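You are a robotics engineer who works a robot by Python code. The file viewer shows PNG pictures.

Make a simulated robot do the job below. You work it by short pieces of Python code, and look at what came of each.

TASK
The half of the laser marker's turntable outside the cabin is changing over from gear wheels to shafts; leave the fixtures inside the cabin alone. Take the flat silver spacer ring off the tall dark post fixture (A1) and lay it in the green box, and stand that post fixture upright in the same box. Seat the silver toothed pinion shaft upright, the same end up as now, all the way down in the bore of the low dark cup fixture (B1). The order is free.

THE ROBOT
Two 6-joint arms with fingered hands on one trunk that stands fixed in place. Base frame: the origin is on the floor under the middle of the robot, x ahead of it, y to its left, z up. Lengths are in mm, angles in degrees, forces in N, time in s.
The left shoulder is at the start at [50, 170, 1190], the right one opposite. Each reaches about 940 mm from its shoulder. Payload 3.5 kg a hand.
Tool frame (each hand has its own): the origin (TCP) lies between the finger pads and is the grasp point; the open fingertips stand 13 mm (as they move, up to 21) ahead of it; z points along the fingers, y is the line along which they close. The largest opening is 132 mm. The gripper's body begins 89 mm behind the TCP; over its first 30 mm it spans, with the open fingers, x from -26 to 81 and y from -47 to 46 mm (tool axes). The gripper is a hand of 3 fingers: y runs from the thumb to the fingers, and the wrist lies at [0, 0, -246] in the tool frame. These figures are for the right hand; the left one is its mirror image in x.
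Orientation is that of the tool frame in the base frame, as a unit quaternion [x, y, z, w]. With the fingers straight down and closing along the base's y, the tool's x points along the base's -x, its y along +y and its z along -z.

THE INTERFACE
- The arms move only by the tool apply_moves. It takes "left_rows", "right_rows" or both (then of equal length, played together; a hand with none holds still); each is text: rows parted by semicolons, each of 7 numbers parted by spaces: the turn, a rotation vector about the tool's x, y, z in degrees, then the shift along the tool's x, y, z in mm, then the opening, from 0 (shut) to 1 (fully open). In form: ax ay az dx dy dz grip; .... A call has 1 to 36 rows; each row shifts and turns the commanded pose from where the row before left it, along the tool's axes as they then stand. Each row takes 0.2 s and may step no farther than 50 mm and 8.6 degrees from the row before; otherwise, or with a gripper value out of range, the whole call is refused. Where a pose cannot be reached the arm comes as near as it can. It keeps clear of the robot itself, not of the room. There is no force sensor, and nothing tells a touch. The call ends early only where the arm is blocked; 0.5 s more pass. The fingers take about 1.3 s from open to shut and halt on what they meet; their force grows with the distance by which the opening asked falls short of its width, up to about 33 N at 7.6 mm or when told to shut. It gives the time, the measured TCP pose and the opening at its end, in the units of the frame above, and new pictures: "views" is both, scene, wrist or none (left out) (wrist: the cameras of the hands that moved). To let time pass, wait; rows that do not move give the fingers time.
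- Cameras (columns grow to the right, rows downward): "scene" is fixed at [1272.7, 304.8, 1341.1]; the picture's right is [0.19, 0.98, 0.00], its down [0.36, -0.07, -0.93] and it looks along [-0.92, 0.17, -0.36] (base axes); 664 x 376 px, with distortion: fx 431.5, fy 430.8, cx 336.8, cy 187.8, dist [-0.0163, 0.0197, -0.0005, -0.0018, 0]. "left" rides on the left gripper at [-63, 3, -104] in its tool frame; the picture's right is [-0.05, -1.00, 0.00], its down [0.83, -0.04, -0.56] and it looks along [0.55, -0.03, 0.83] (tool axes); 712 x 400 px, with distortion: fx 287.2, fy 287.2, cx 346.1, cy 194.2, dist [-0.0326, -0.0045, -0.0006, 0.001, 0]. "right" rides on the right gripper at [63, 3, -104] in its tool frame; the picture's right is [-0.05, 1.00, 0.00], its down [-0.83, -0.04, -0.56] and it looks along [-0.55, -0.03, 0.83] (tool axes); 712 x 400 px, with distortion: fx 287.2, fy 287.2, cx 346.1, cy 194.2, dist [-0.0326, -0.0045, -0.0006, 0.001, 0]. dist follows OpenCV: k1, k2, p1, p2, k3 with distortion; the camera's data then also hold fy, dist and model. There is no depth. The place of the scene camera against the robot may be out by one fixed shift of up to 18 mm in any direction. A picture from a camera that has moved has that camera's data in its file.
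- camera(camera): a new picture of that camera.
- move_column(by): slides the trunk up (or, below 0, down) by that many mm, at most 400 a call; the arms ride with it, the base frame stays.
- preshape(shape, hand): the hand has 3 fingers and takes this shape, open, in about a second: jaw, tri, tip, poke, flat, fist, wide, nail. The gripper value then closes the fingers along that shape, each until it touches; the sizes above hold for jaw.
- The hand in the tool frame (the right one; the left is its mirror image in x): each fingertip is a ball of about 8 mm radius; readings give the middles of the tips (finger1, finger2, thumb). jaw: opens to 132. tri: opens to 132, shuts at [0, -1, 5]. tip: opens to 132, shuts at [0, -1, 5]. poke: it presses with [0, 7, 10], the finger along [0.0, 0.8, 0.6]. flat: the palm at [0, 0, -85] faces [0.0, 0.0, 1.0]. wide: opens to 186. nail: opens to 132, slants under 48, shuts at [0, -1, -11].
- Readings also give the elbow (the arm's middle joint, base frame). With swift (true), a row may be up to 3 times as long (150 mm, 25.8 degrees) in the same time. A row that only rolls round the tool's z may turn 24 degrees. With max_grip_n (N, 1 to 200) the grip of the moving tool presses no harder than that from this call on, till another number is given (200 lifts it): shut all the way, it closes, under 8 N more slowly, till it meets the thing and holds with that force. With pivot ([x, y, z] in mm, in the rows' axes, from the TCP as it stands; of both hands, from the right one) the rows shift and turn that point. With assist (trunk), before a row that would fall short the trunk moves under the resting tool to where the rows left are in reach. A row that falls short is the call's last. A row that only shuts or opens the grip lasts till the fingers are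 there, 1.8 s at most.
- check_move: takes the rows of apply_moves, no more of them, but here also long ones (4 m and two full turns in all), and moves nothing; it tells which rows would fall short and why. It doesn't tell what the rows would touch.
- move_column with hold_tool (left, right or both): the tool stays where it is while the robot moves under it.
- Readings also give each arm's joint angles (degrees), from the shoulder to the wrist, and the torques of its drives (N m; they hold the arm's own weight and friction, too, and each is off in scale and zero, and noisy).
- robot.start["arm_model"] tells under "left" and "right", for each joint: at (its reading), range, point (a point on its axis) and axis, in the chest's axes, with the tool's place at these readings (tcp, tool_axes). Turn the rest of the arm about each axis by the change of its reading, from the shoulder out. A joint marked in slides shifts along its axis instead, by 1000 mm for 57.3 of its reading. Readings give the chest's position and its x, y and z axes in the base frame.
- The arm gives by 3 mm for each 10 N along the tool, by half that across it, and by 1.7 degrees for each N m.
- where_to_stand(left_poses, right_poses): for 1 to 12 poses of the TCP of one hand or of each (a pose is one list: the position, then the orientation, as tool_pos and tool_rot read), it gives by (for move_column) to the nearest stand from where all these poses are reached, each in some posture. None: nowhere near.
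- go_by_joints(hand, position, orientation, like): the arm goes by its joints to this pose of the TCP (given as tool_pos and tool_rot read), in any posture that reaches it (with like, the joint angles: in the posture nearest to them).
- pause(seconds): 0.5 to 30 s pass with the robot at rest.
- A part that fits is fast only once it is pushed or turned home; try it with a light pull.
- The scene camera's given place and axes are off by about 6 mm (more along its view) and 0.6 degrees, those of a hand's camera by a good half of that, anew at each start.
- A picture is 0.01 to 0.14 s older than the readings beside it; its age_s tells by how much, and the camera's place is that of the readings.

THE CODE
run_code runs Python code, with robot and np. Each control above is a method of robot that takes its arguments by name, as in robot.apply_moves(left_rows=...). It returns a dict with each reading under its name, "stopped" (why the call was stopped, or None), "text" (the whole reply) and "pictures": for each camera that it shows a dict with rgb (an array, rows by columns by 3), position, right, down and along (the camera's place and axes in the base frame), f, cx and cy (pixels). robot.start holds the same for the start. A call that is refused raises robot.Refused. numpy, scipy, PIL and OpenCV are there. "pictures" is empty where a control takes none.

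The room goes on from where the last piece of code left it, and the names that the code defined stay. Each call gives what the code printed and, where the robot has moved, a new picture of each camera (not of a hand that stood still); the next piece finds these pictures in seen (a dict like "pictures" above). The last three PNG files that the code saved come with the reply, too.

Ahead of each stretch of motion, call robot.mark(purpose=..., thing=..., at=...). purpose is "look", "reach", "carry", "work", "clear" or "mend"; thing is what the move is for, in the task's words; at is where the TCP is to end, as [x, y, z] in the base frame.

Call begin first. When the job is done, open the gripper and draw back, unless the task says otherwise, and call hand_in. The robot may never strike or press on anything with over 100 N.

Request:
begin()

```text
The code runs in /workdir/runs/start0.
time: 0.0
left_tool_pos: [454.5, 493.5, 1179.9]
left_tool_rot: [0.0, 1.0, 0.0, 0.0]
left_grip_width: 131.8
left_shape: jaw
left_fingertips: [[-11.4, 74.4, 4.8], [12.3, 73.3, 5.7], [0.1, -75.2, 3.6]]
left_joint angles: [38.6, 114.8, 0.0, 8.5, 0.0, -114.7, 51.3]
left_joint torques: [0.85, 8.39, 0.49, 14.05, -0.08, 0.13, 0.03]
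left_elbow: [380.5, 436.2, 1384.7]
right_tool_pos: [614.7, 91.2, 1203.7]
right_tool_rot: [0.0, 1.0, -0.001, 0.0]
right_grip_width: 131.8
right_shape: jaw
right_fingertips: [[12.4, 73.8, 5.2], [-11.7, 73.9, 4.4], [-0.3, -75.0, 3.5]]
right_joint angles: [-24.8, 112.9, 0.0, 14.5, 0.0, -112.8, -65.2]
right_joint torques: [0.08, 15.42, 0.65, 7.22, -0.01, 0.13, 0.16]
right_elbow: [528.7, 53.5, 1411.0]
trunk travel left (down, up): [-675.0, 35.0]
chest position: [0.7, 1.7, 1189.0]
chest axes: [[1.0, 0.0004, -0.0009], [-0.0004, 1.0, -0.0007], [0.0009, 0.0007, 1.0]]
at 0 s; pictures: scene, right, left
```

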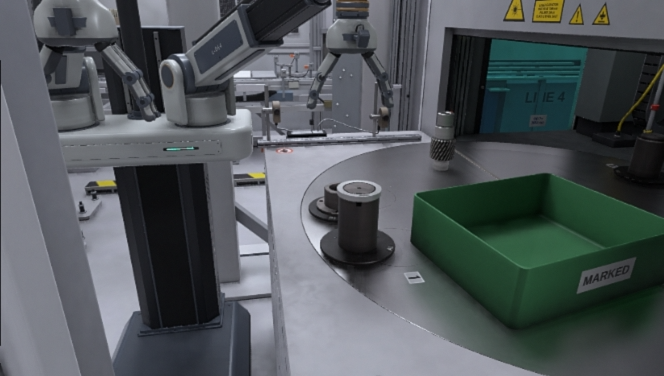

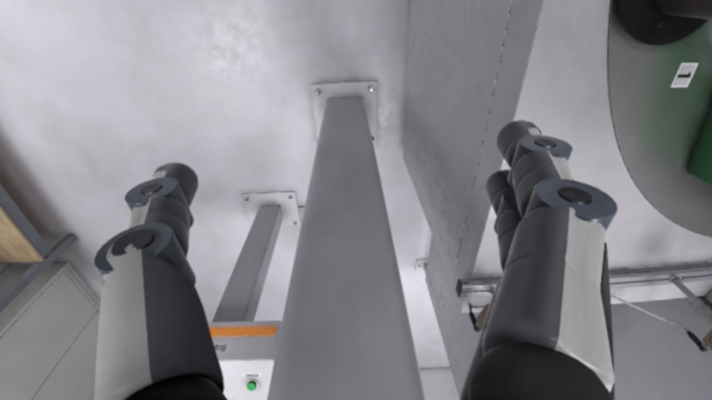

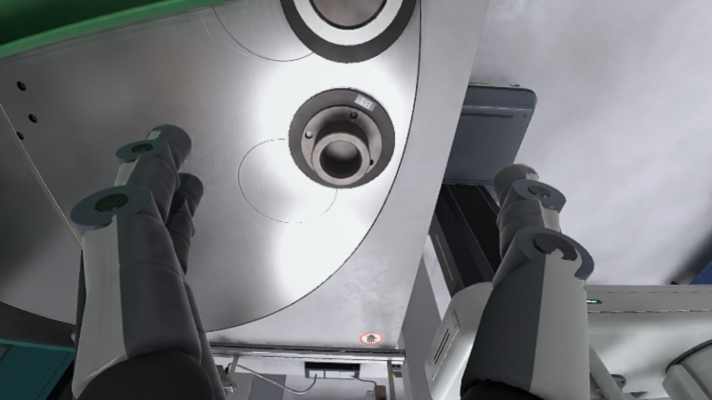

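```python
import numpy as np, cv2, os
from PIL import Image
S=robot.start
print(S.keys())
print(S['text'])
for k,v in S['pictures'].items():
    print(k,{a:(b if a!='rgb' else b.shape) for a,b in v.items()})
print(S['arm_model'])
print(os.getcwd(), os.listdir('.'))
def save(img,name,scale=2,box=None):
    if box is not None:
        img=img[box[1]:box[3],box[0]:box[2]]
    im=cv2.resize(img,None,fx=scale,fy=scale,interpolation=cv2.INTER_CUBIC)
    Image.fromarray(im).save(name)
save(S['pictures']['scene']['rgb'],'s.png',2.5)
save(S['pictures']['left']['rgb'],'l.png',2.5)
```

```text
dict_keys(['stopped', 'text', 'time', 'left_tool_pos', 'left_tool_rot', 'left_grip_width', 'left_shape', 'left_fingertips', 'left_joint angles', 'left_joint torques', 'left_elbow', 'right_tool_pos', 'right_tool_rot', 'right_grip_width', 'right_shape', 'right_fingertips', 'right_joint angles', 'right_joint torques', 'right_elbow', 'trunk travel left (down, up)', 'chest position', 'chest axes', 'pictures', 'arm_model'])
time: 0.0
left_tool_pos: [454.5, 493.5, 1179.9]
left_tool_rot: [0.0, 1.0, 0.0, 0.0]
left_grip_width: 131.8
left_shape: jaw
left_fingertips: [[-11.4, 74.4, 4.8], [12.3, 73.3, 5.7], [0.1, -75.2, 3.6]]
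left_joint angles: [38.6, 114.8, 0.0, 8.5, 0.0, -114.7, 51.3]
left_joint torques: [0.85, 8.39, 0.49, 14.05, -0.08, 0.13, 0.03]
left_elbow: [380.5, 436.2, 1384.7]
right_tool_pos: [614.7, 91.2, 1203.7]
right_tool_rot: [0.0, 1.0, -0.001, 0.0]
right_grip_width: 131.8
right_shape: jaw
right_fingertips: [[12.4, 73.8, 5.2], [-11.7, 73.9, 4.4], [-0.3, -75.0, 3.5]]
right_joint angles: [-24.8, 112.9, 0.0, 14.5, 0.0, -112.8, -65.2]
right_joint torques: [0.08, 15.42, 0.65, 7.22, -0.01, 0.13, 0.16]
right_elbow: [528.7, 53.5, 1411.0]
trunk travel left (down, up): [-675.0, 35.0]
chest position: [0.7, 1.7, 1189.0]
chest axes: [[1.0, 0.0004, -0.0009], [-0.0004, 1.0, -0.0007], [0.0009, 0.0007, 1.0]]
scene {'position': array([1272.7,  304.8, 1341.1]), 'right': array([0.1857, 0.9826, 0.    ]), 'down': array([ 0.3577, -0.0676, -0.9314]), 'along': array([-0.9152,  0.1729, -0.3641]), 'f': 431.5, 'cx': 336.8, 'cy': 187.8, 'fy': 430.8, 'dist': array([-0.0163,  0.0197, -0.0005, -0.0018,  0.    ]), 'model': 'radial', 'age_s': 0.034, 'rgb': (376, 664, 3)}
right {'position': array([ 551.4,   96.4, 1308. ]), 'right': array([5.240e-02, 9.986e-01, 1.000e-04]), 'down': array([ 0.8299, -0.0435,  0.5561]), 'along': array([ 0.5554, -0.0291, -0.8311]), 'f': 287.2, 'cx': 346.1, 'cy': 194.2, 'fy': 287.2, 'dist': array([-0.0326, -0.0045, -0.0006,  0.001 ,  0.    ]), 'model': 'radial', 'age_s': 0.033, 'rgb': (400, 712, 3)}
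left {'position': array([ 515.4,  496.3, 1283.7]), 'right': array([ 0.0512, -0.9987, -0.001 ]), 'down': array([-0.8316, -0.0432,  0.5537]), 'along': array([-0.5531, -0.0275, -0.8327]), 'f': 287.2, 'cx': 346.1, 'cy': 194.2, 'fy': 287.2, 'dist': array([-0.0326, -0.0045, -0.0006,  0.001 ,  0.    ]), 'model': 'radial', 'age_s': 0.028, 'rgb': (400, 712, 3)}
{'left': {'at': [38.63, 114.81, 0.0, 8.52, -0.05, -114.74, 51.35], 'range': [[-107.0, 107.0], [38.0, 138.0], [0.0, 0.0], [0.0, 16.0], [-164.0, 164.0], [-115.0, 115.0], [-172.0, 172.0]], 'point': [[49.1, 169.2, -129.1], [48.9, 169.1, 0.9], [261.5, 339.0, 127.1], [381.1, 434.6, 198.1], [381.1, 434.6, 198.1], [452.0, 491.3, 240.2], [452.1, 491.4, 175.2]], 'axis': [[-0.0009, -0.0007, 1.0], [0.6244, -0.7811, 0.0], [0.0, 0.0, 0.0], [0.7087, 0.5664, 0.4207], [-0.7087, -0.5664, -0.4207], [0.6246, -0.7809, -0.0008], [-0.0014, -0.0022, 1.0]], 'slides': [False, False, False, True, False, False, False], 'tcp': [452.3, 491.8, -6.2], 'tool_axes': [[-1.0, -0.0001, -0.0014], [-0.0001, 1.0, 0.0022], [0.0014, 0.0022, -1.0]]}, 'right': {'at': [-24.77, 112.87, 0.0, 14.52, 0.03, -112.8, -65.16], 'range': [[-107.0, 107.0], [38.0, 138.0], [0.0, 0.0], [0.0, 16.0], [-164.0, 164.0], [-115.0, 115.0], [-172.0, 172.0]], 'point': [[49.1, -170.8, -129.3], [48.9, -170.9, 0.7], [299.8, -55.1, 117.6], [528.5, 50.4, 224.1], [528.5, 50.4, 224.1], [612.2, 89.0, 263.1], [612.3, 89.1, 198.1]], 'axis': [[0.0009, 0.0007, -1.0], [0.419, -0.908, -0.0003], [0.0, 0.0, 0.0], [0.8362, 0.3858, 0.3897], [0.8362, 0.3858, 0.3897], [0.4192, -0.9079, -0.0008], [0.0017, 0.0016, -1.0]], 'slides': [False, False, False, True, False, False, False], 'tcp': [612.6, 89.4, 16.8], 'tool_axes': [[-1.0, 0.0009, -0.0017], [0.0009, 1.0, 0.0016], [0.0017, 0.0016, -1.0]]}}
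/workdir/runs/start0 ['now.json', '.link', '.new', '.mark', '.shown', 'printed.txt', 'pics']
at 0 s; pictures: s.png, l.png
```

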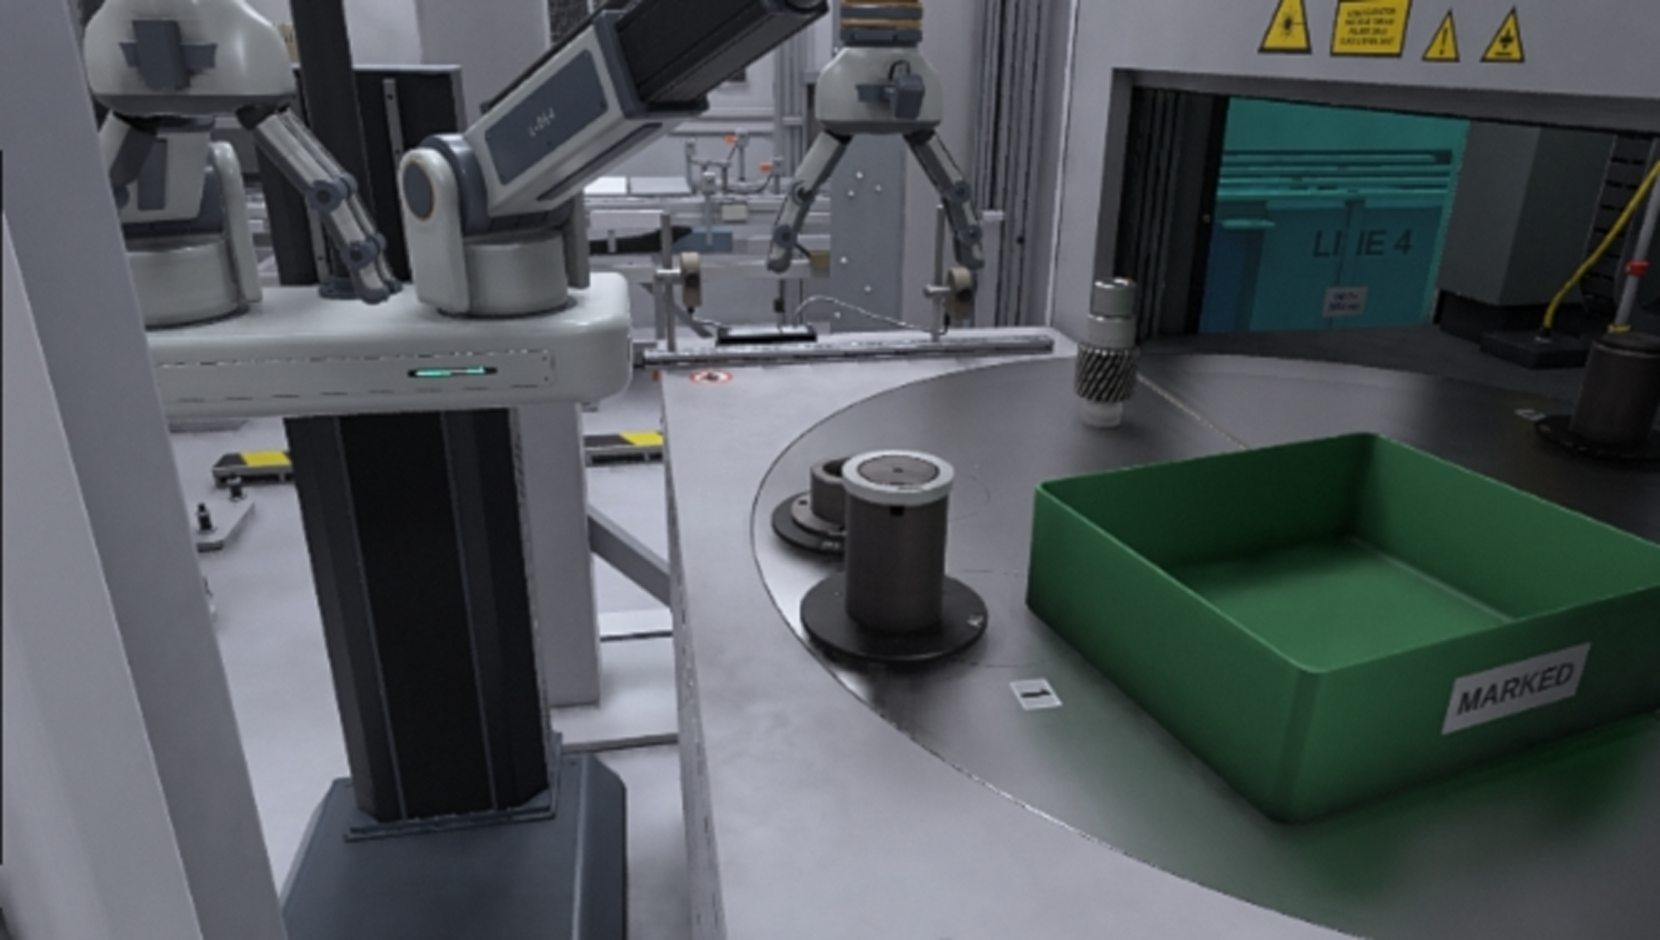

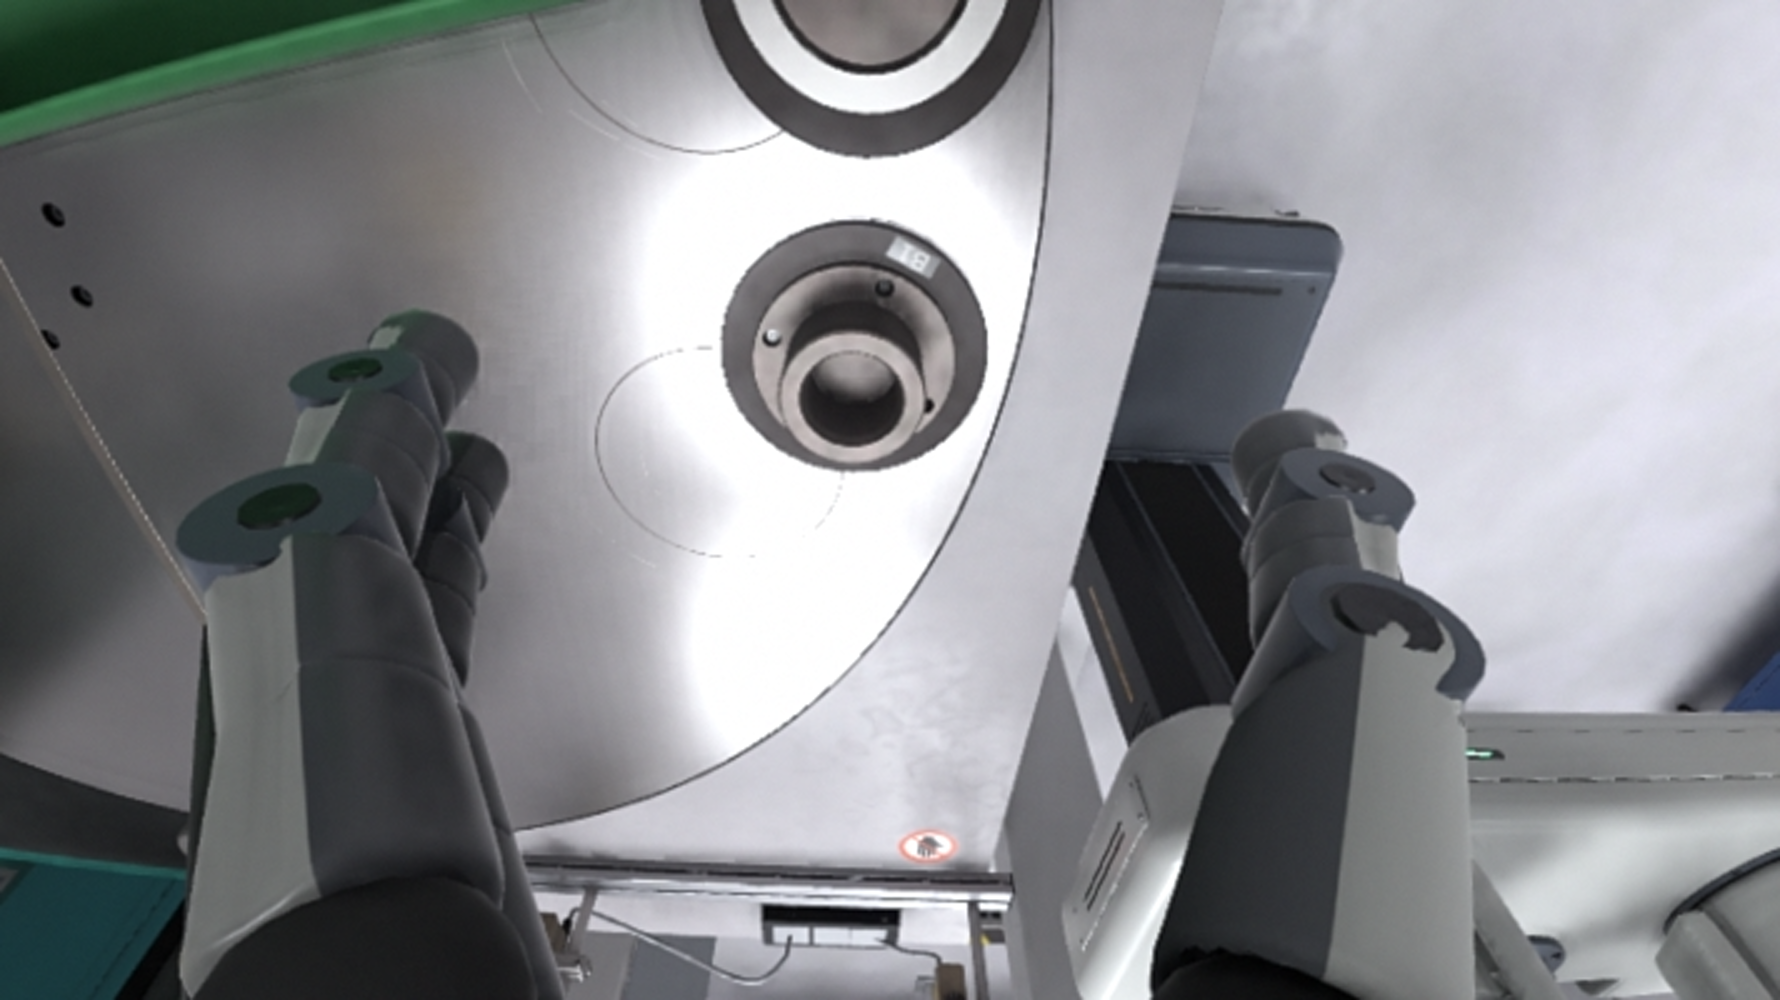

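```python
from scipy.spatial.transform import Rotation as R
from scipy.optimize import least_squares
def Kof(c): return np.array([[c['f'],0,c['cx']],[0,c.get('fy',c['f']),c['cy']],[0,0,1.]])
def Rof(c): return np.array([c['right'],c['down'],c['along']],float)
def ray(c,u,v):
    p=cv2.undistortPoints(np.array([[[u,v]]],float),Kof(c),np.array(c['dist'],float))[0,0]
    d=Rof(c).T@np.array([p[0],p[1],1.]); return d/np.linalg.norm(d)
def onz(c,u,v,z):
    d=ray(c,u,v); p=np.array(c['position'],float); return p+d*(z-p[2])/d[2]
def proj(c,P):
    P=np.atleast_2d(np.array(P,float))
    Q=(P-np.array(c['position']))@Rof(c).T
    uv,_=cv2.projectPoints(Q.reshape(-1,1,3),np.zeros(3),np.zeros(3),Kof(c),np.array(c['dist'],float))
    return uv.reshape(-1,2)
def tri(obs):
    A=np.zeros((3,3));b=np.zeros(3)
    for c,u,v in obs:
        d=ray(c,u,v);M=np.eye(3)-np.outer(d,d);A+=M;b+=M@np.array(c['position'])
    P=np.linalg.solve(A,b)
    return P,[np.round(proj(c,P)[0]-[u,v],1) for c,u,v in obs]
def zoom(c,box,scale,name,pts=None,grid=10,gamma=1.0,lines=None):
    img=c['rgb'][box[1]:box[3],box[0]:box[2]]
    if gamma!=1: img=(255*(img/255.)**gamma).astype(np.uint8)
    im=cv2.resize(img,None,fx=scale,fy=scale,interpolation=cv2.INTER_CUBIC).copy()
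    f=lambda u,v:(int(round((u-box[0]+.5)*scale-.5)),int(round((v-box[1]+.5)*scale-.5)))
    if grid:
        for u in range((box[0]//grid+1)*grid,box[2],grid):
            x,_=f(u,0); cv2.line(im,(x,0),(x,8),(255,255,0),1); cv2.putText(im,str(u),(x-12,20),0,0.4,(255,255,0),1)
        for v in range((box[1]//grid+1)*grid,box[3],grid):
            _,y=f(0,v); cv2.line(im,(0,y),(8,y),(255,255,0),1); cv2.putText(im,str(v),(10,y+4),0,0.4,(255,255,0),1)
    if pts is not None:
        for u,v in pts: cv2.circle(im,f(u,v),1,(255,0,0),-1)
    Image.fromarray(im).save(name)
sc0=S['pictures']['scene'];l0=S['pictures']['left'];r0=S['pictures']['right']
zoom(sc0,(295,165,410,280),9,'a.png',gamma=0.7)
zoom(sc0,(410,100,480,185),11,'b.png',gamma=0.8)
zoom(l0,(265,0,435,200),5,'c.png')
```

```text
at 0 s; pictures: a.png, b.png, c.png
```

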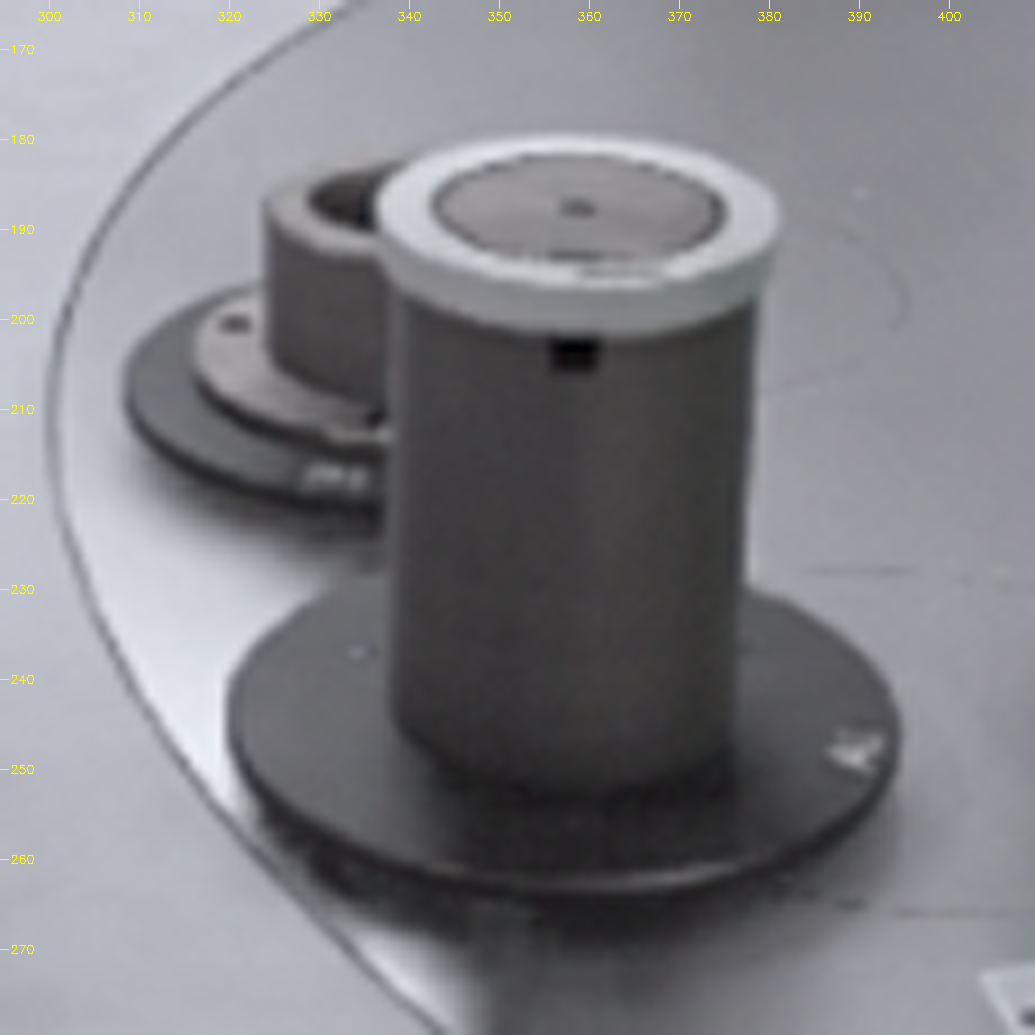

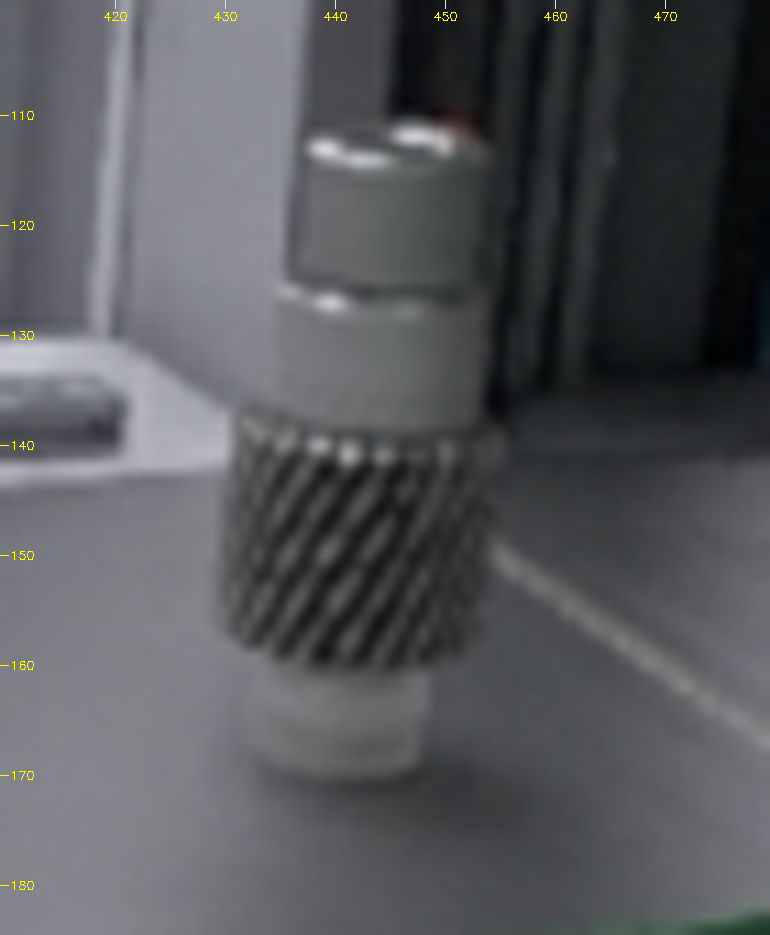

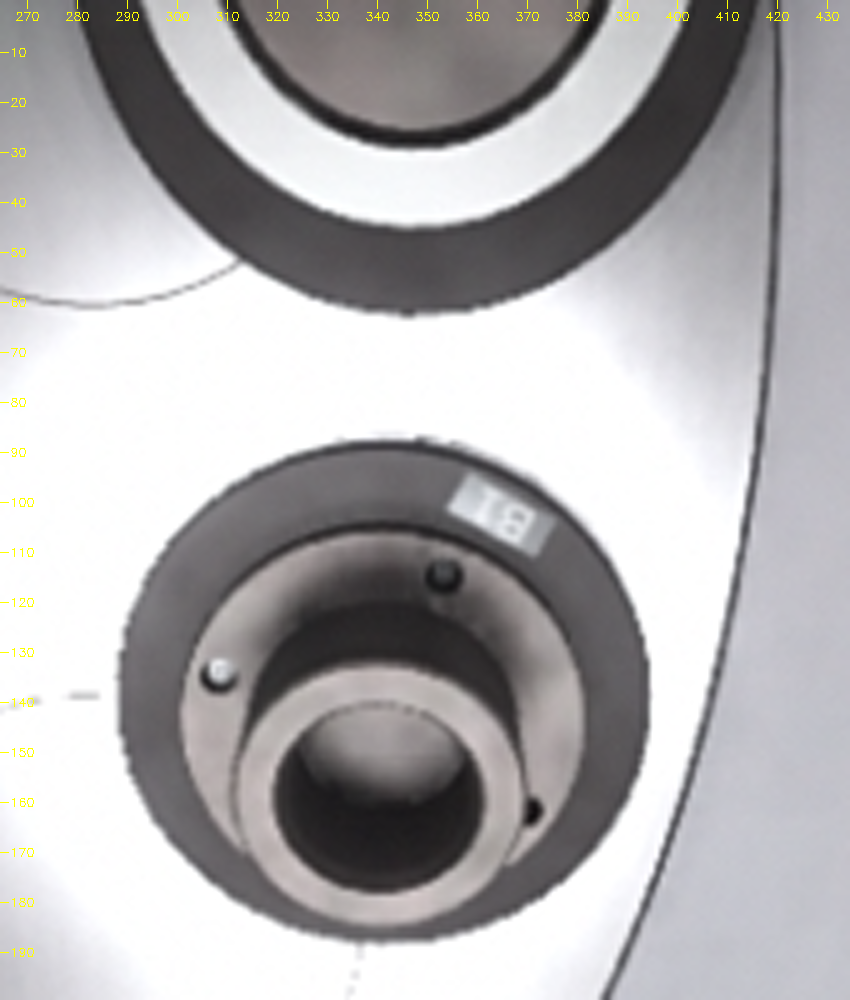

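```python
zoom(r0,(590,0,712,250),4,'a.png',gamma=0.7)
zoom(sc0,(395,160,664,340),5,'b.png',gamma=0.7)
print('sign',tri([(l0,371,338),(sc0,284.3,150.5)]))
print('label1',tri([(r0,685,74.5),(sc0,414,277.3)]))
def circ(x,y,z,r,n=200):
    t=np.linspace(0,2*np.pi,n,endpoint=False);return np.c_[x+r*np.cos(t),y+r*np.sin(t),np.full(n,z)]
def cres(c,pts,x,y,z,r):
    # px distance of pts from the projected circle
    out=[]
    for u,v in pts:
        P=onz(c,u,v,z);d=P[:2]-[x,y];n=d/np.linalg.norm(d)
        e=np.linalg.norm(d)-r
        gu=(onz(c,u+.5,v,z)-P)[:2]@n/.5; gv=(onz(c,u,v+.5,z)-P)[:2]@n/.5
        out.append(e/np.hypot(gu,gv))
    return np.array(out)
def fitc(obs,x0):
    s=least_squares(lambda p:np.concatenate([cres(c,pts,*p) for c,pts in obs]),x0)
    return np.round(s.x,1),np.round(s.fun,1)
print('ring top',fitc([(sc0,[(336.3,188),(381.2,188.5),(358.5,179.5),(358.7,196.5)]),(l0,[(292.5,0),(402.5,0),(347.5,45),(313,32),(383,32)])],[520,490,1070,40]))
print('post base',fitc([(sc0,[(319.7,244),(394.7,246),(358,262.5)]),(l0,[(281,0),(416,0),(347.5,62.7),(312,52)])],[520,490,1000,60]))
print('cup base',fitc([(sc0,[(308.3,207),(330,219.5),(322,196.7)]),(l0,[(288,139),(394.5,139),(341,88.5),(341,188)])],[420,490,1000,60]))
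print('cup top',fitc([(sc0,[(323.8,188),(337,192.5),(337,182.7)]),(l0,[(311.5,159),(369.5,159),(340.5,132),(340.5,184.5)])],[420,490,1040,30]))
```

```text
sign (array([-124.47747404,  398.4482097 ,  925.75418483]), [array([3.6, 3. ]), array([2.5, 1.8])])
label1 (array([644.61547922, 565.00604109, 906.29628133]), [array([0.8, 0. ]), array([-0.3,  0.4])])
ring top (array([ 530.4,  495.6, 1038.9,   41.1]), array([ 4.9, -2.4,  2.4, -0.9,  0.8, -1.4, -0.7,  0.4, -0.2]))
post base (array([529.3, 493.4, 920. ,  72.4]), array([ 4.6, -1.9, -0.5,  1.3, -1.7, -1.6,  0.7]))
cup base (array([358.4, 493.3, 926.5,  72.3]), array([ 4.4,  0.2,  2.2,  0.4, -2.3, -0. , -1.5]))
cup top (array([358.7, 494. , 974.8,  35.6]), array([ 4.6, -1. ,  0.8,  0.4, -1.8,  0. , -1. ]))
at 0 s; pictures: a.png, b.png
```

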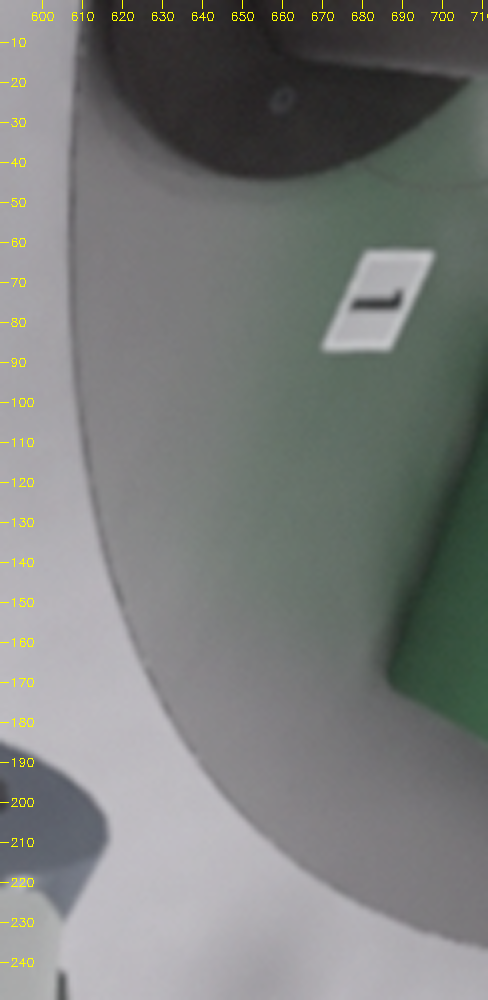

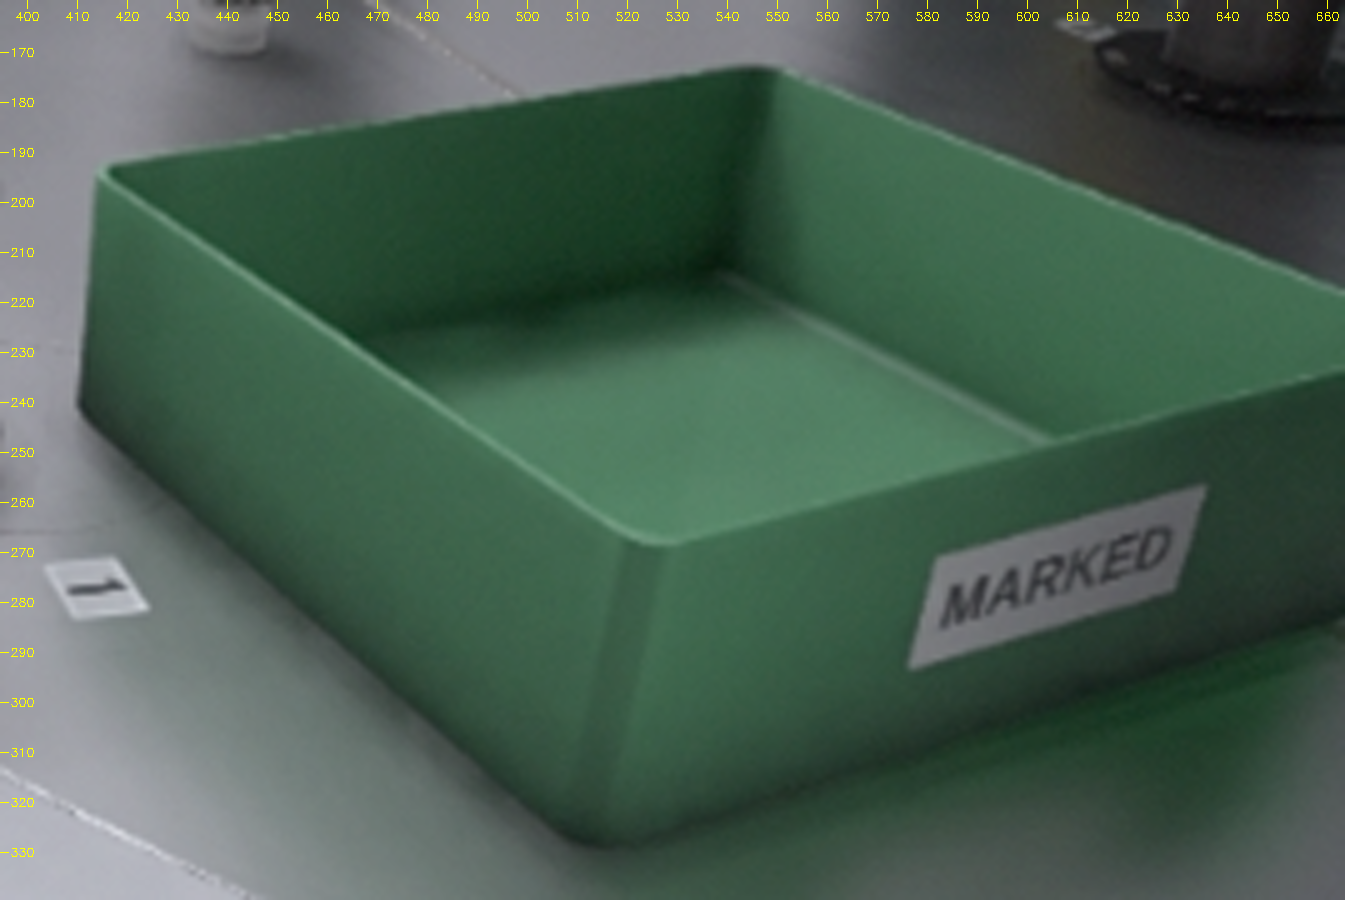

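```python
def Rt(rd,h): return R.from_quat(rd[h+'_tool_rot']).as_matrix()
def tips(rd,h): return np.array(rd[h+'_tool_pos'])+np.array(rd[h+'_fingertips'])@Rt(rd,h).T
pl=proj(sc0,tips(S,'left'));pr=proj(sc0,tips(S,'right'))
print(pl,pr)
zoom(sc0,(295,0,410,125),8,'a.png',pts=pl)
zoom(sc0,(20,0,180,135),7,'b.png',pts=pr)
for z in (905,915):
    print(z,[np.round(onz(sc0,u,v,z)) for u,v in [(410,242),(512,330),(539,215),(664,283),(440,167.5)]])
for z in (1000,1010,1020):
    print(z,[np.round(onz(sc0,u,v,z)) for u,v in [(413,193.5),(524,270),(547,172),(664,218),(664,233)]])
```

```text
[[392.25711616 110.43315359]
 [388.13363655 108.62006092]
 [315.7198974  111.43342258]] [[160.60043184 122.38756805]
 [157.43614642 125.50150674]
 [ 46.45233905 127.29090315]]
905 [array([513., 605., 905.]), array([806., 662., 905.]), array([443., 955., 905.]), array([743., 998., 905.]), array([ 64., 865., 905.])]
915 [array([531., 598., 915.]), array([817., 654., 915.]), array([462., 941., 915.]), array([755., 982., 915.]), array([ 91., 853., 915.])]
1000 [array([ 478.,  618., 1000.]), array([ 792.,  675., 1000.]), array([ 407.,  984., 1000.]), array([ 679., 1033., 1000.]), array([ 730.,  980., 1000.])]
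1010 [array([ 501.,  609., 1010.]), array([ 806.,  664., 1010.]), array([ 432.,  964., 1010.]), array([ 697., 1012., 1010.]), array([ 746.,  960., 1010.])]
1020 [array([ 524.,  600., 1020.]), array([ 820.,  653., 1020.]), array([ 458.,  944., 1020.]), array([ 714.,  991., 1020.]), array([ 762.,  941., 1020.])]
at 0 s; pictures: a.png, b.png
```

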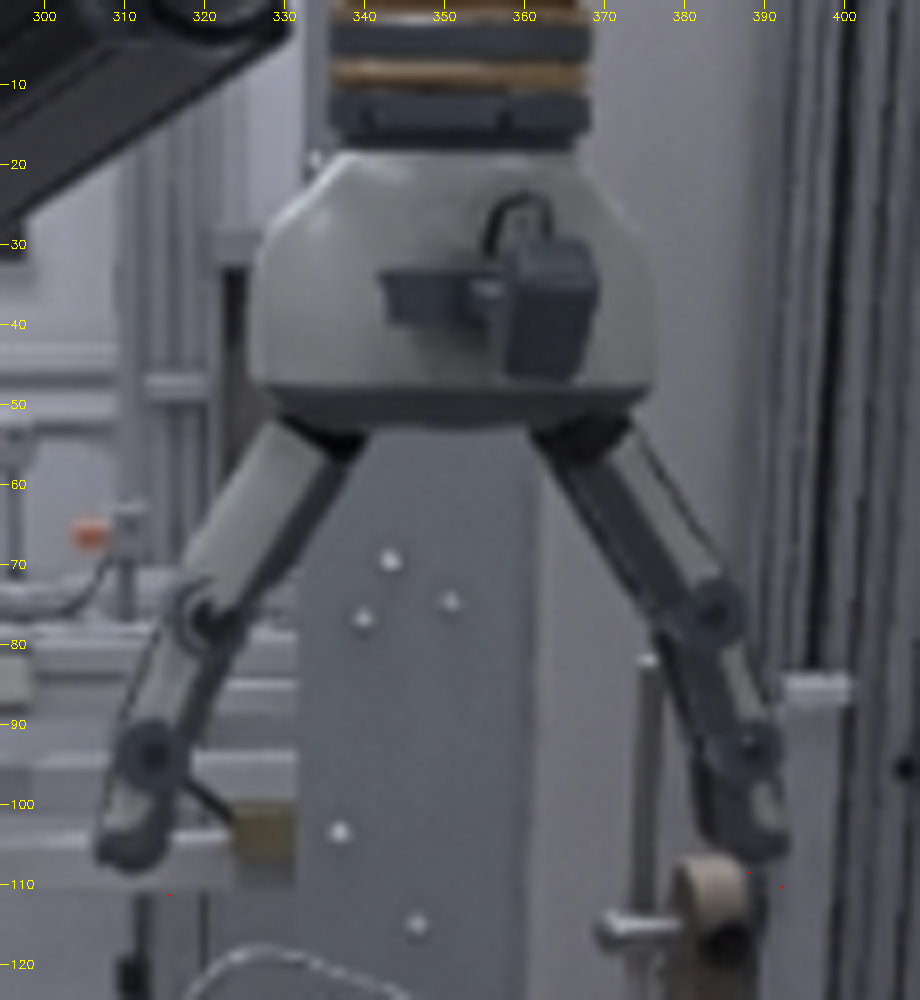

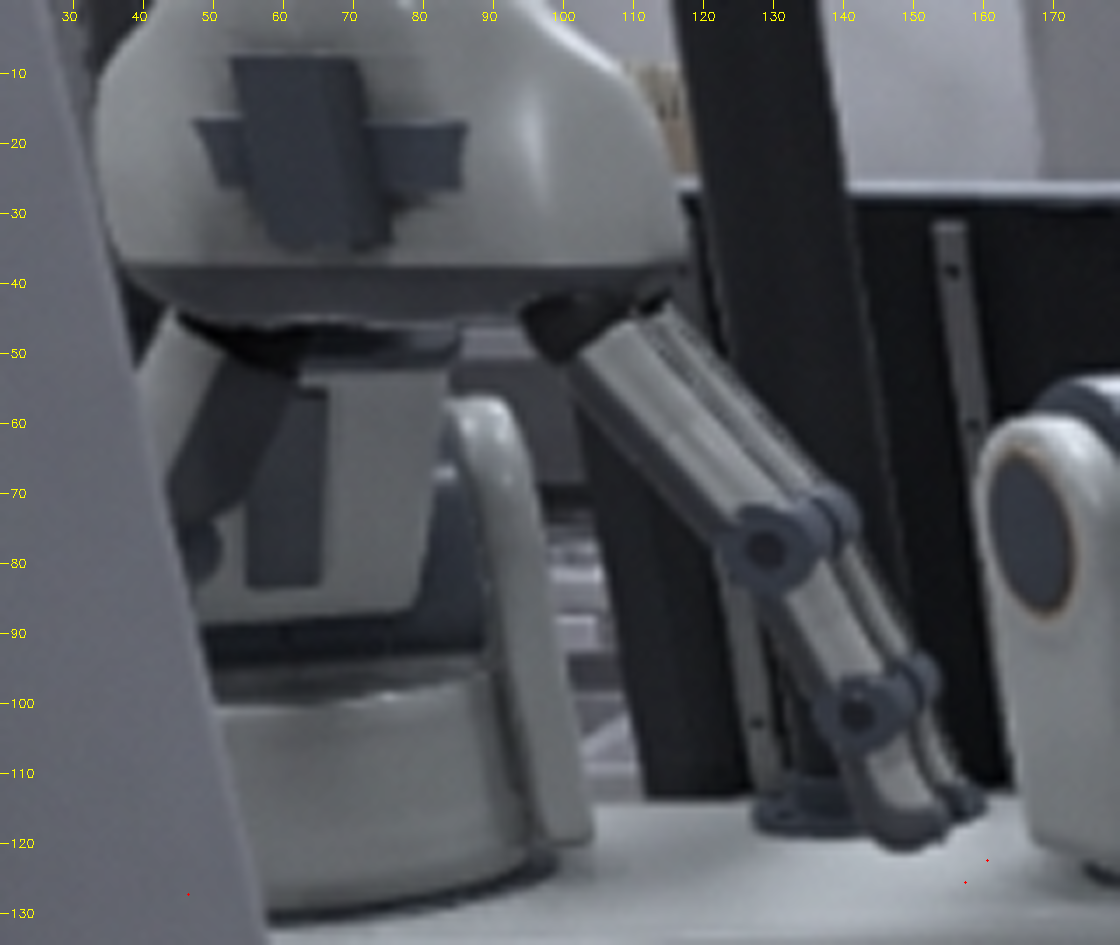

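```python
def adj(c,p):
    # p: dt (camera axes, mm), dr (camera axes, deg)
    Rc=Rof(c); U,_,Vt=np.linalg.svd(Rc); Rc=U@Vt
    Rn=R.from_rotvec(np.radians(p[3:6])).as_matrix().T@Rc
    d=dict(c); d['position']=np.array(c['position'])+Rc.T@p[:3]; d['right'],d['down'],d['along']=Rn; return d
def rays(c,pts):
    p=cv2.undistortPoints(np.array(pts,float).reshape(-1,1,2),Kof(c),np.array(c['dist'],float))[:,0]
    return np.c_[p,np.ones(len(p))]@Rof(c)
def onzs(c,pts,z):
    d=rays(c,pts);p=np.array(c['position'],float);return p+d*((z-p[2])/d[:,2])[:,None]
def cres(c,pts,x,y,z,r):
    pts=np.array(pts,float)
    P=onzs(c,pts,z);d=P[:,:2]-[x,y];L=np.linalg.norm(d,axis=1);n=d/L[:,None]
    gu=((onzs(c,pts+[.5,0],z)-P)[:,:2]*n).sum(1)*2; gv=((onzs(c,pts+[0,.5],z)-P)[:,:2]*n).sum(1)*2
    return (L-r)/np.hypot(gu,gv)
def solve(fun,x0,verbose=True):
    keys=list(x0);sz=[np.size(x0[k]) for k in keys]
    def un(x):
        o={};i=0
        for k,s in zip(keys,sz):
            o[k]=x[i:i+s] if s>1 else x[i];i+=s
        return o
    s=least_squares(lambda x:np.concatenate([np.ravel(a) for a in fun(un(x))]),np.concatenate([np.ravel(x0[k]) for k in keys]).astype(float),loss='soft_l1',f_scale=2)
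    sd=un(np.sqrt(np.diag(np.linalg.pinv(s.jac.T@s.jac))));o=un(s.x)
    if verbose:
        for k in keys: print(k,np.round(o[k],2),'+-',np.round(sd[k],1))
        print([round(float(np.sqrt(np.mean(np.square(a)))),2) for a in fun(o)])
    return o
TL=tips(S,'left');TR=tips(S,'right')
def base_res(p):
    s=adj(sc0,p['cs']);l=adj(l0,p['cl']);r=adj(r0,p['cr'])
    o=[p['cs']/[10,10,12,.4,.4,.4],p['cl']/[2,2,3,.25,.25,.25],p['cr']/[2,2,3,.25,.25,.25]]
    o+=[(proj(s,TL[[0,2]])-[(388.3,103),(311.2,104)])/1,(proj(s,TR[[0,1]])-[(154.5,112),(149,115.5)])/1]
    k=.5
    px,py=p['post'];cx,cy=p['cup']
    o+=[cres(s,[(336.3,188),(381.2,188.5),(358.5,179.5),(358.7,196.5)],px,py,p['zr'],p['rr'])/k]
    o+=[cres(l,[(292.5,0),(402.5,0),(347.5,45)],px,py,p['zr'],p['rr'])/k]
    o+=[cres(s,[(319.7,244),(394.7,246),(358,262.5)],px,py,p['zb'],p['rb'])/k]
    o+=[cres(l,[(281,0),(416,0),(347.5,62.7),(312,52)],px,py,p['zb'],p['rb'])/k]
    o+=[cres(s,[(308.3,207),(330,219.5),(322,196.7)],cx,cy,p['zb2'],p['rb2'])/k]
    o+=[cres(l,[(288,139),(394.5,139),(341,88.5),(341,188)],cx,cy,p['zb2'],p['rb2'])/k]
    o+=[cres(s,[(323.8,188),(337,192.5),(337,182.7)],cx,cy,p['zc'],p['rc'])/k]
    o+=[cres(l,[(311.5,159),(369.5,159),(340.5,132),(340.5,184.5)],cx,cy,p['zc'],p['rc'])/k]
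    o+=[cres(l,[(319.5,159),(361.5,159),(340,140),(340,178)],cx,cy,p['zc'],p['rbore'])/k]
    o+=[(proj(l,p['sign'])-(371,338))/.7,(proj(s,p['sign'])-(284.3,150.5))/.7]
    L=[p['lab'][0],p['lab'][1],p['zt']]
    o+=[(proj(r,L)-(685,74.5))/.7,(proj(s,L)-(414,277.3))/.7]
    tx,ty,tr=p['tt']
    o+=[cres(s,[(300.3,210),(335,164.7),(344,279.5),(395,313),(447,340)],tx,ty,p['zt'],tr)/.8]
    o+=[cres(l,[(420,15),(385.5,199.5),(330,277),(260,318)],tx,ty,p['zt'],tr)/.8]
    o+=[cres(r,[(607,60),(626,166),(711,236.5)],tx,ty,p['zt'],tr)/.8]
    return o
x0=dict(cs=np.zeros(6),cl=np.zeros(6),cr=np.zeros(6),post=[530,495],cup=[358,493],zr=1035,rr=41,zb=915,rb=72,zb2=915,rb2=72,zc=970,rc=36,rbore=26,sign=[-120,400,900],lab=[644,565],zt=905,tt=[400,1000,600])
B=solve(base_res,x0)
s=adj(sc0,B['cs']);z=B['zt']
print([np.round(onz(s,u,v,z)) for u,v in [(410,242),(512,330),(539,215),(664,283),(440,167.5)]])
for zz in (z+90,z+100,z+110):
    print(zz,[np.round(onz(s,u,v,zz)) for u,v in [(413,193.5),(524,270),(547,172),(664,218),(664,233)]])
```

```text
cs [ 6.15  9.28  4.41 -0.29  0.23 -0.29] +- [3.9 2.8 3.5 0.2 0.3 0.2]
cl [ 0.65  0.32 -0.16 -0.05 -0.2  -0.2 ] +- [1.4 1.8 2.2 0.2 0.2 0.2]
cr [-0.1  -0.1   0.6   0.03 -0.1  -0.01] +- [1.8 1.9 2.5 0.2 0.2 0.2]
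post [530.89 496.88] +- [2.1 1.4]
cup [350.96 496.05] +- [3.  1.5]
zr 1028.42 +- 1.7
rr 42.72 +- 0.4
zb 908.98 +- 2.3
rb 74.91 +- 0.6
zb2 909.17 +- 2.7
rb2 74.51 +- 0.8
zc 959.35 +- 2.5
rc 36.53 +- 0.5
rbore 26.48 +- 0.4
sign [-149.12  403.14  905.51] +- [16.9  3.2  7.7]
lab [647.49 575.55] +- [2.5 2.2]
zt 893.98 +- 2.5
tt [ 395.55 1002.6   602.04] +- [3.9 5.7 5.5]
[0.68, 0.49, 0.19, 0.21, 0.77, 0.36, 0.37, 0.16, 1.11, 0.29, 0.31, 1.35, 0.18, 0.23, 0.05, 0.07, 0.12, 0.15, 0.6, 0.48, 0.27]
[array([521., 613., 894.]), array([810., 671., 894.]), array([449., 964., 894.]), array([ 746., 1009.,  894.]), array([ 78., 871., 894.])]
983.9775366386451 [array([475., 630., 984.]), array([788., 689., 984.]), array([ 401., 1001.,  984.]), array([ 673., 1055.,  984.]), array([ 725., 1001.,  984.])]
993.9775366386451 [array([498., 621., 994.]), array([802., 678., 994.]), array([426., 981., 994.]), array([ 690., 1034.,  994.]), array([741., 981., 994.])]
1003.9775366386451 [array([ 521.,  611., 1004.]), array([ 816.,  667., 1004.]), array([ 451.,  961., 1004.]), array([ 708., 1012., 1004.]), array([ 756.,  961., 1004.])]
at 0 s; pictures: none, as the robot has not moved
```

```python
from scipy.spatial.transform import Slerp
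def ori(az,t):
    a,t=np.radians([az,t]);x=-np.array([np.cos(t)*np.cos(a),np.cos(t)*np.sin(a),np.sin(t)]);y=np.array([-np.sin(a),np.cos(a),0]);return np.c_[x,y,np.cross(x,y)]
CMD=dict(p=np.array(S['left_tool_pos'],float),R=Rt(S,'left'),g=1.0)
LAST=S
def arm(p,Rm,dz=0):
    w=np.array(p)-246.4*Rm[:,2]-np.array([49.7,170.8,1190+dz]);L=np.linalg.norm(w)
    return round(L),round(np.degrees(np.arccos(w@Rm[:,2]/L)))
def plan(wps,v=40,w=7,blend=30,ease=True,start=None):
    # wps: list of (pos,Rm,grip); smooth path from the commanded pose
    c=start or CMD
    P=[c['p']]+[np.array(a[0],float) for a in wps];Rs=R.from_matrix([c['R']]+[a[1] for a in wps]);G=[c['g']]+[a[2] for a in wps]
    seg=[max(np.linalg.norm(P[i+1]-P[i])/v,np.degrees((Rs[i].inv()*Rs[i+1]).magnitude())/w,1e-3) for i in range(len(wps))]
    T=np.r_[0,np.cumsum(seg)];sl=Slerp(T,Rs);P=np.array(P)
    lin=lambda t:np.array([np.interp(t,T,P[:,k]) for k in range(3)])
    def pos(t):
        for i in range(1,len(T)-1):
            b=min(blend/v,seg[i-1]/2,seg[i]/2)
            if abs(t-T[i])<b:
                s=(t-T[i]+b)/(2*b);return (1-s)**2*lin(T[i]-b)+2*s*(1-s)*P[i]+s*s*lin(T[i]+b)
        return lin(t)
    n=int(np.ceil(T[-1]))+(2 if ease else 0)
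    wt=np.ones(n)
    if ease and n>=4: wt[0]=wt[-1]=.3;wt[1]=wt[-2]=.7
    elif ease and n==3: wt=np.array([.6,1,.6])
    ts=np.minimum(np.cumsum(wt)/wt.sum()*T[-1],T[-1])
    return [(pos(t),sl(t).as_matrix(),float(np.interp(t,T,G))) for t in ts]
def torows(poses,start=None):
    c=start or CMD;p,Rm=c['p'],c['R'];rows=[]
    for q,Q,g in poses:
        rv=np.degrees(R.from_matrix(Rm.T@Q).as_rotvec());d=Rm.T@(q-p)
        rows.append(' '.join('%.3f'%a for a in [*rv,*d,g]));p,Rm=q,Q
    return '; '.join(rows)
def azt(Rm):
    return np.round([np.degrees(np.arctan2(-Rm[0,1],Rm[1,1])),np.degrees(np.arcsin(-Rm[2,0])),np.degrees(np.arcsin(Rm[2,1]))],2)
def rep(r):
    global LAST
    LAST=r
    print('t',r['time'],'stop',r['stopped'],'pos',r['left_tool_pos'],'cmd',np.round(CMD['p'],1),'az,tilt,roll',azt(Rt(r,'left')),'w',r['left_grip_width'])
    print(' tips',r['left_fingertips'],'q',r['left_joint angles'],'tq',r['left_joint torques'],'chest',r['chest position'])
def go(poses,**kw):
    r=robot.apply_moves(left_rows=torows(poses),**kw)
    CMD.update(p=poses[-1][0].copy(),R=poses[-1][1].copy(),g=poses[-1][2]);rep(r)
    if r['stopped']: print(r['text'])
    return r
ps=plan([((524,490,1105),ori(45,13),0.86)])
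print([arm(p,Q) for p,Q,g in ps])
print(robot.check_move(left_rows=torows(ps))['text'])
robot.mark(purpose='reach',thing='spacer ring',at=[531,497,1028])
r=go(ps,views='both'); V1=r['pictures']; RD1=r
save(V1['left']['rgb'],'l.png',2.5)
```

```text
[(568, 114), (564, 112), (559, 109), (555, 106), (550, 103), (546, 100), (543, 97), (541, 95), (540, 94)]
every row is in reach
left fingertips at the last pose, as now bent (base frame): [[480.0, 551.0, 1105.0], [463.0, 534.0, 1100.0], [577.0, 437.0, 1103.0]]
t 3.0 stop None pos [522.8, 488.3, 1107.4] cmd [ 524.  490. 1105.] az,tilt,roll [44.83 12.81  0.05] w 110.9
 tips [[-12.1, 64.3, 4.9], [12.4, 65.0, 5.1], [0.2, -66.8, 3.9]] q [32.7, 107.2, 0.0, 6.8, -2.9, -94.5, 101.7] tq [0.61, 8.22, 0.53, 9.53, -0.13, 0.25, 0.0] chest [0.8, 1.6, 1189.0]
at 3 s; pictures: scene, left, l.png
```

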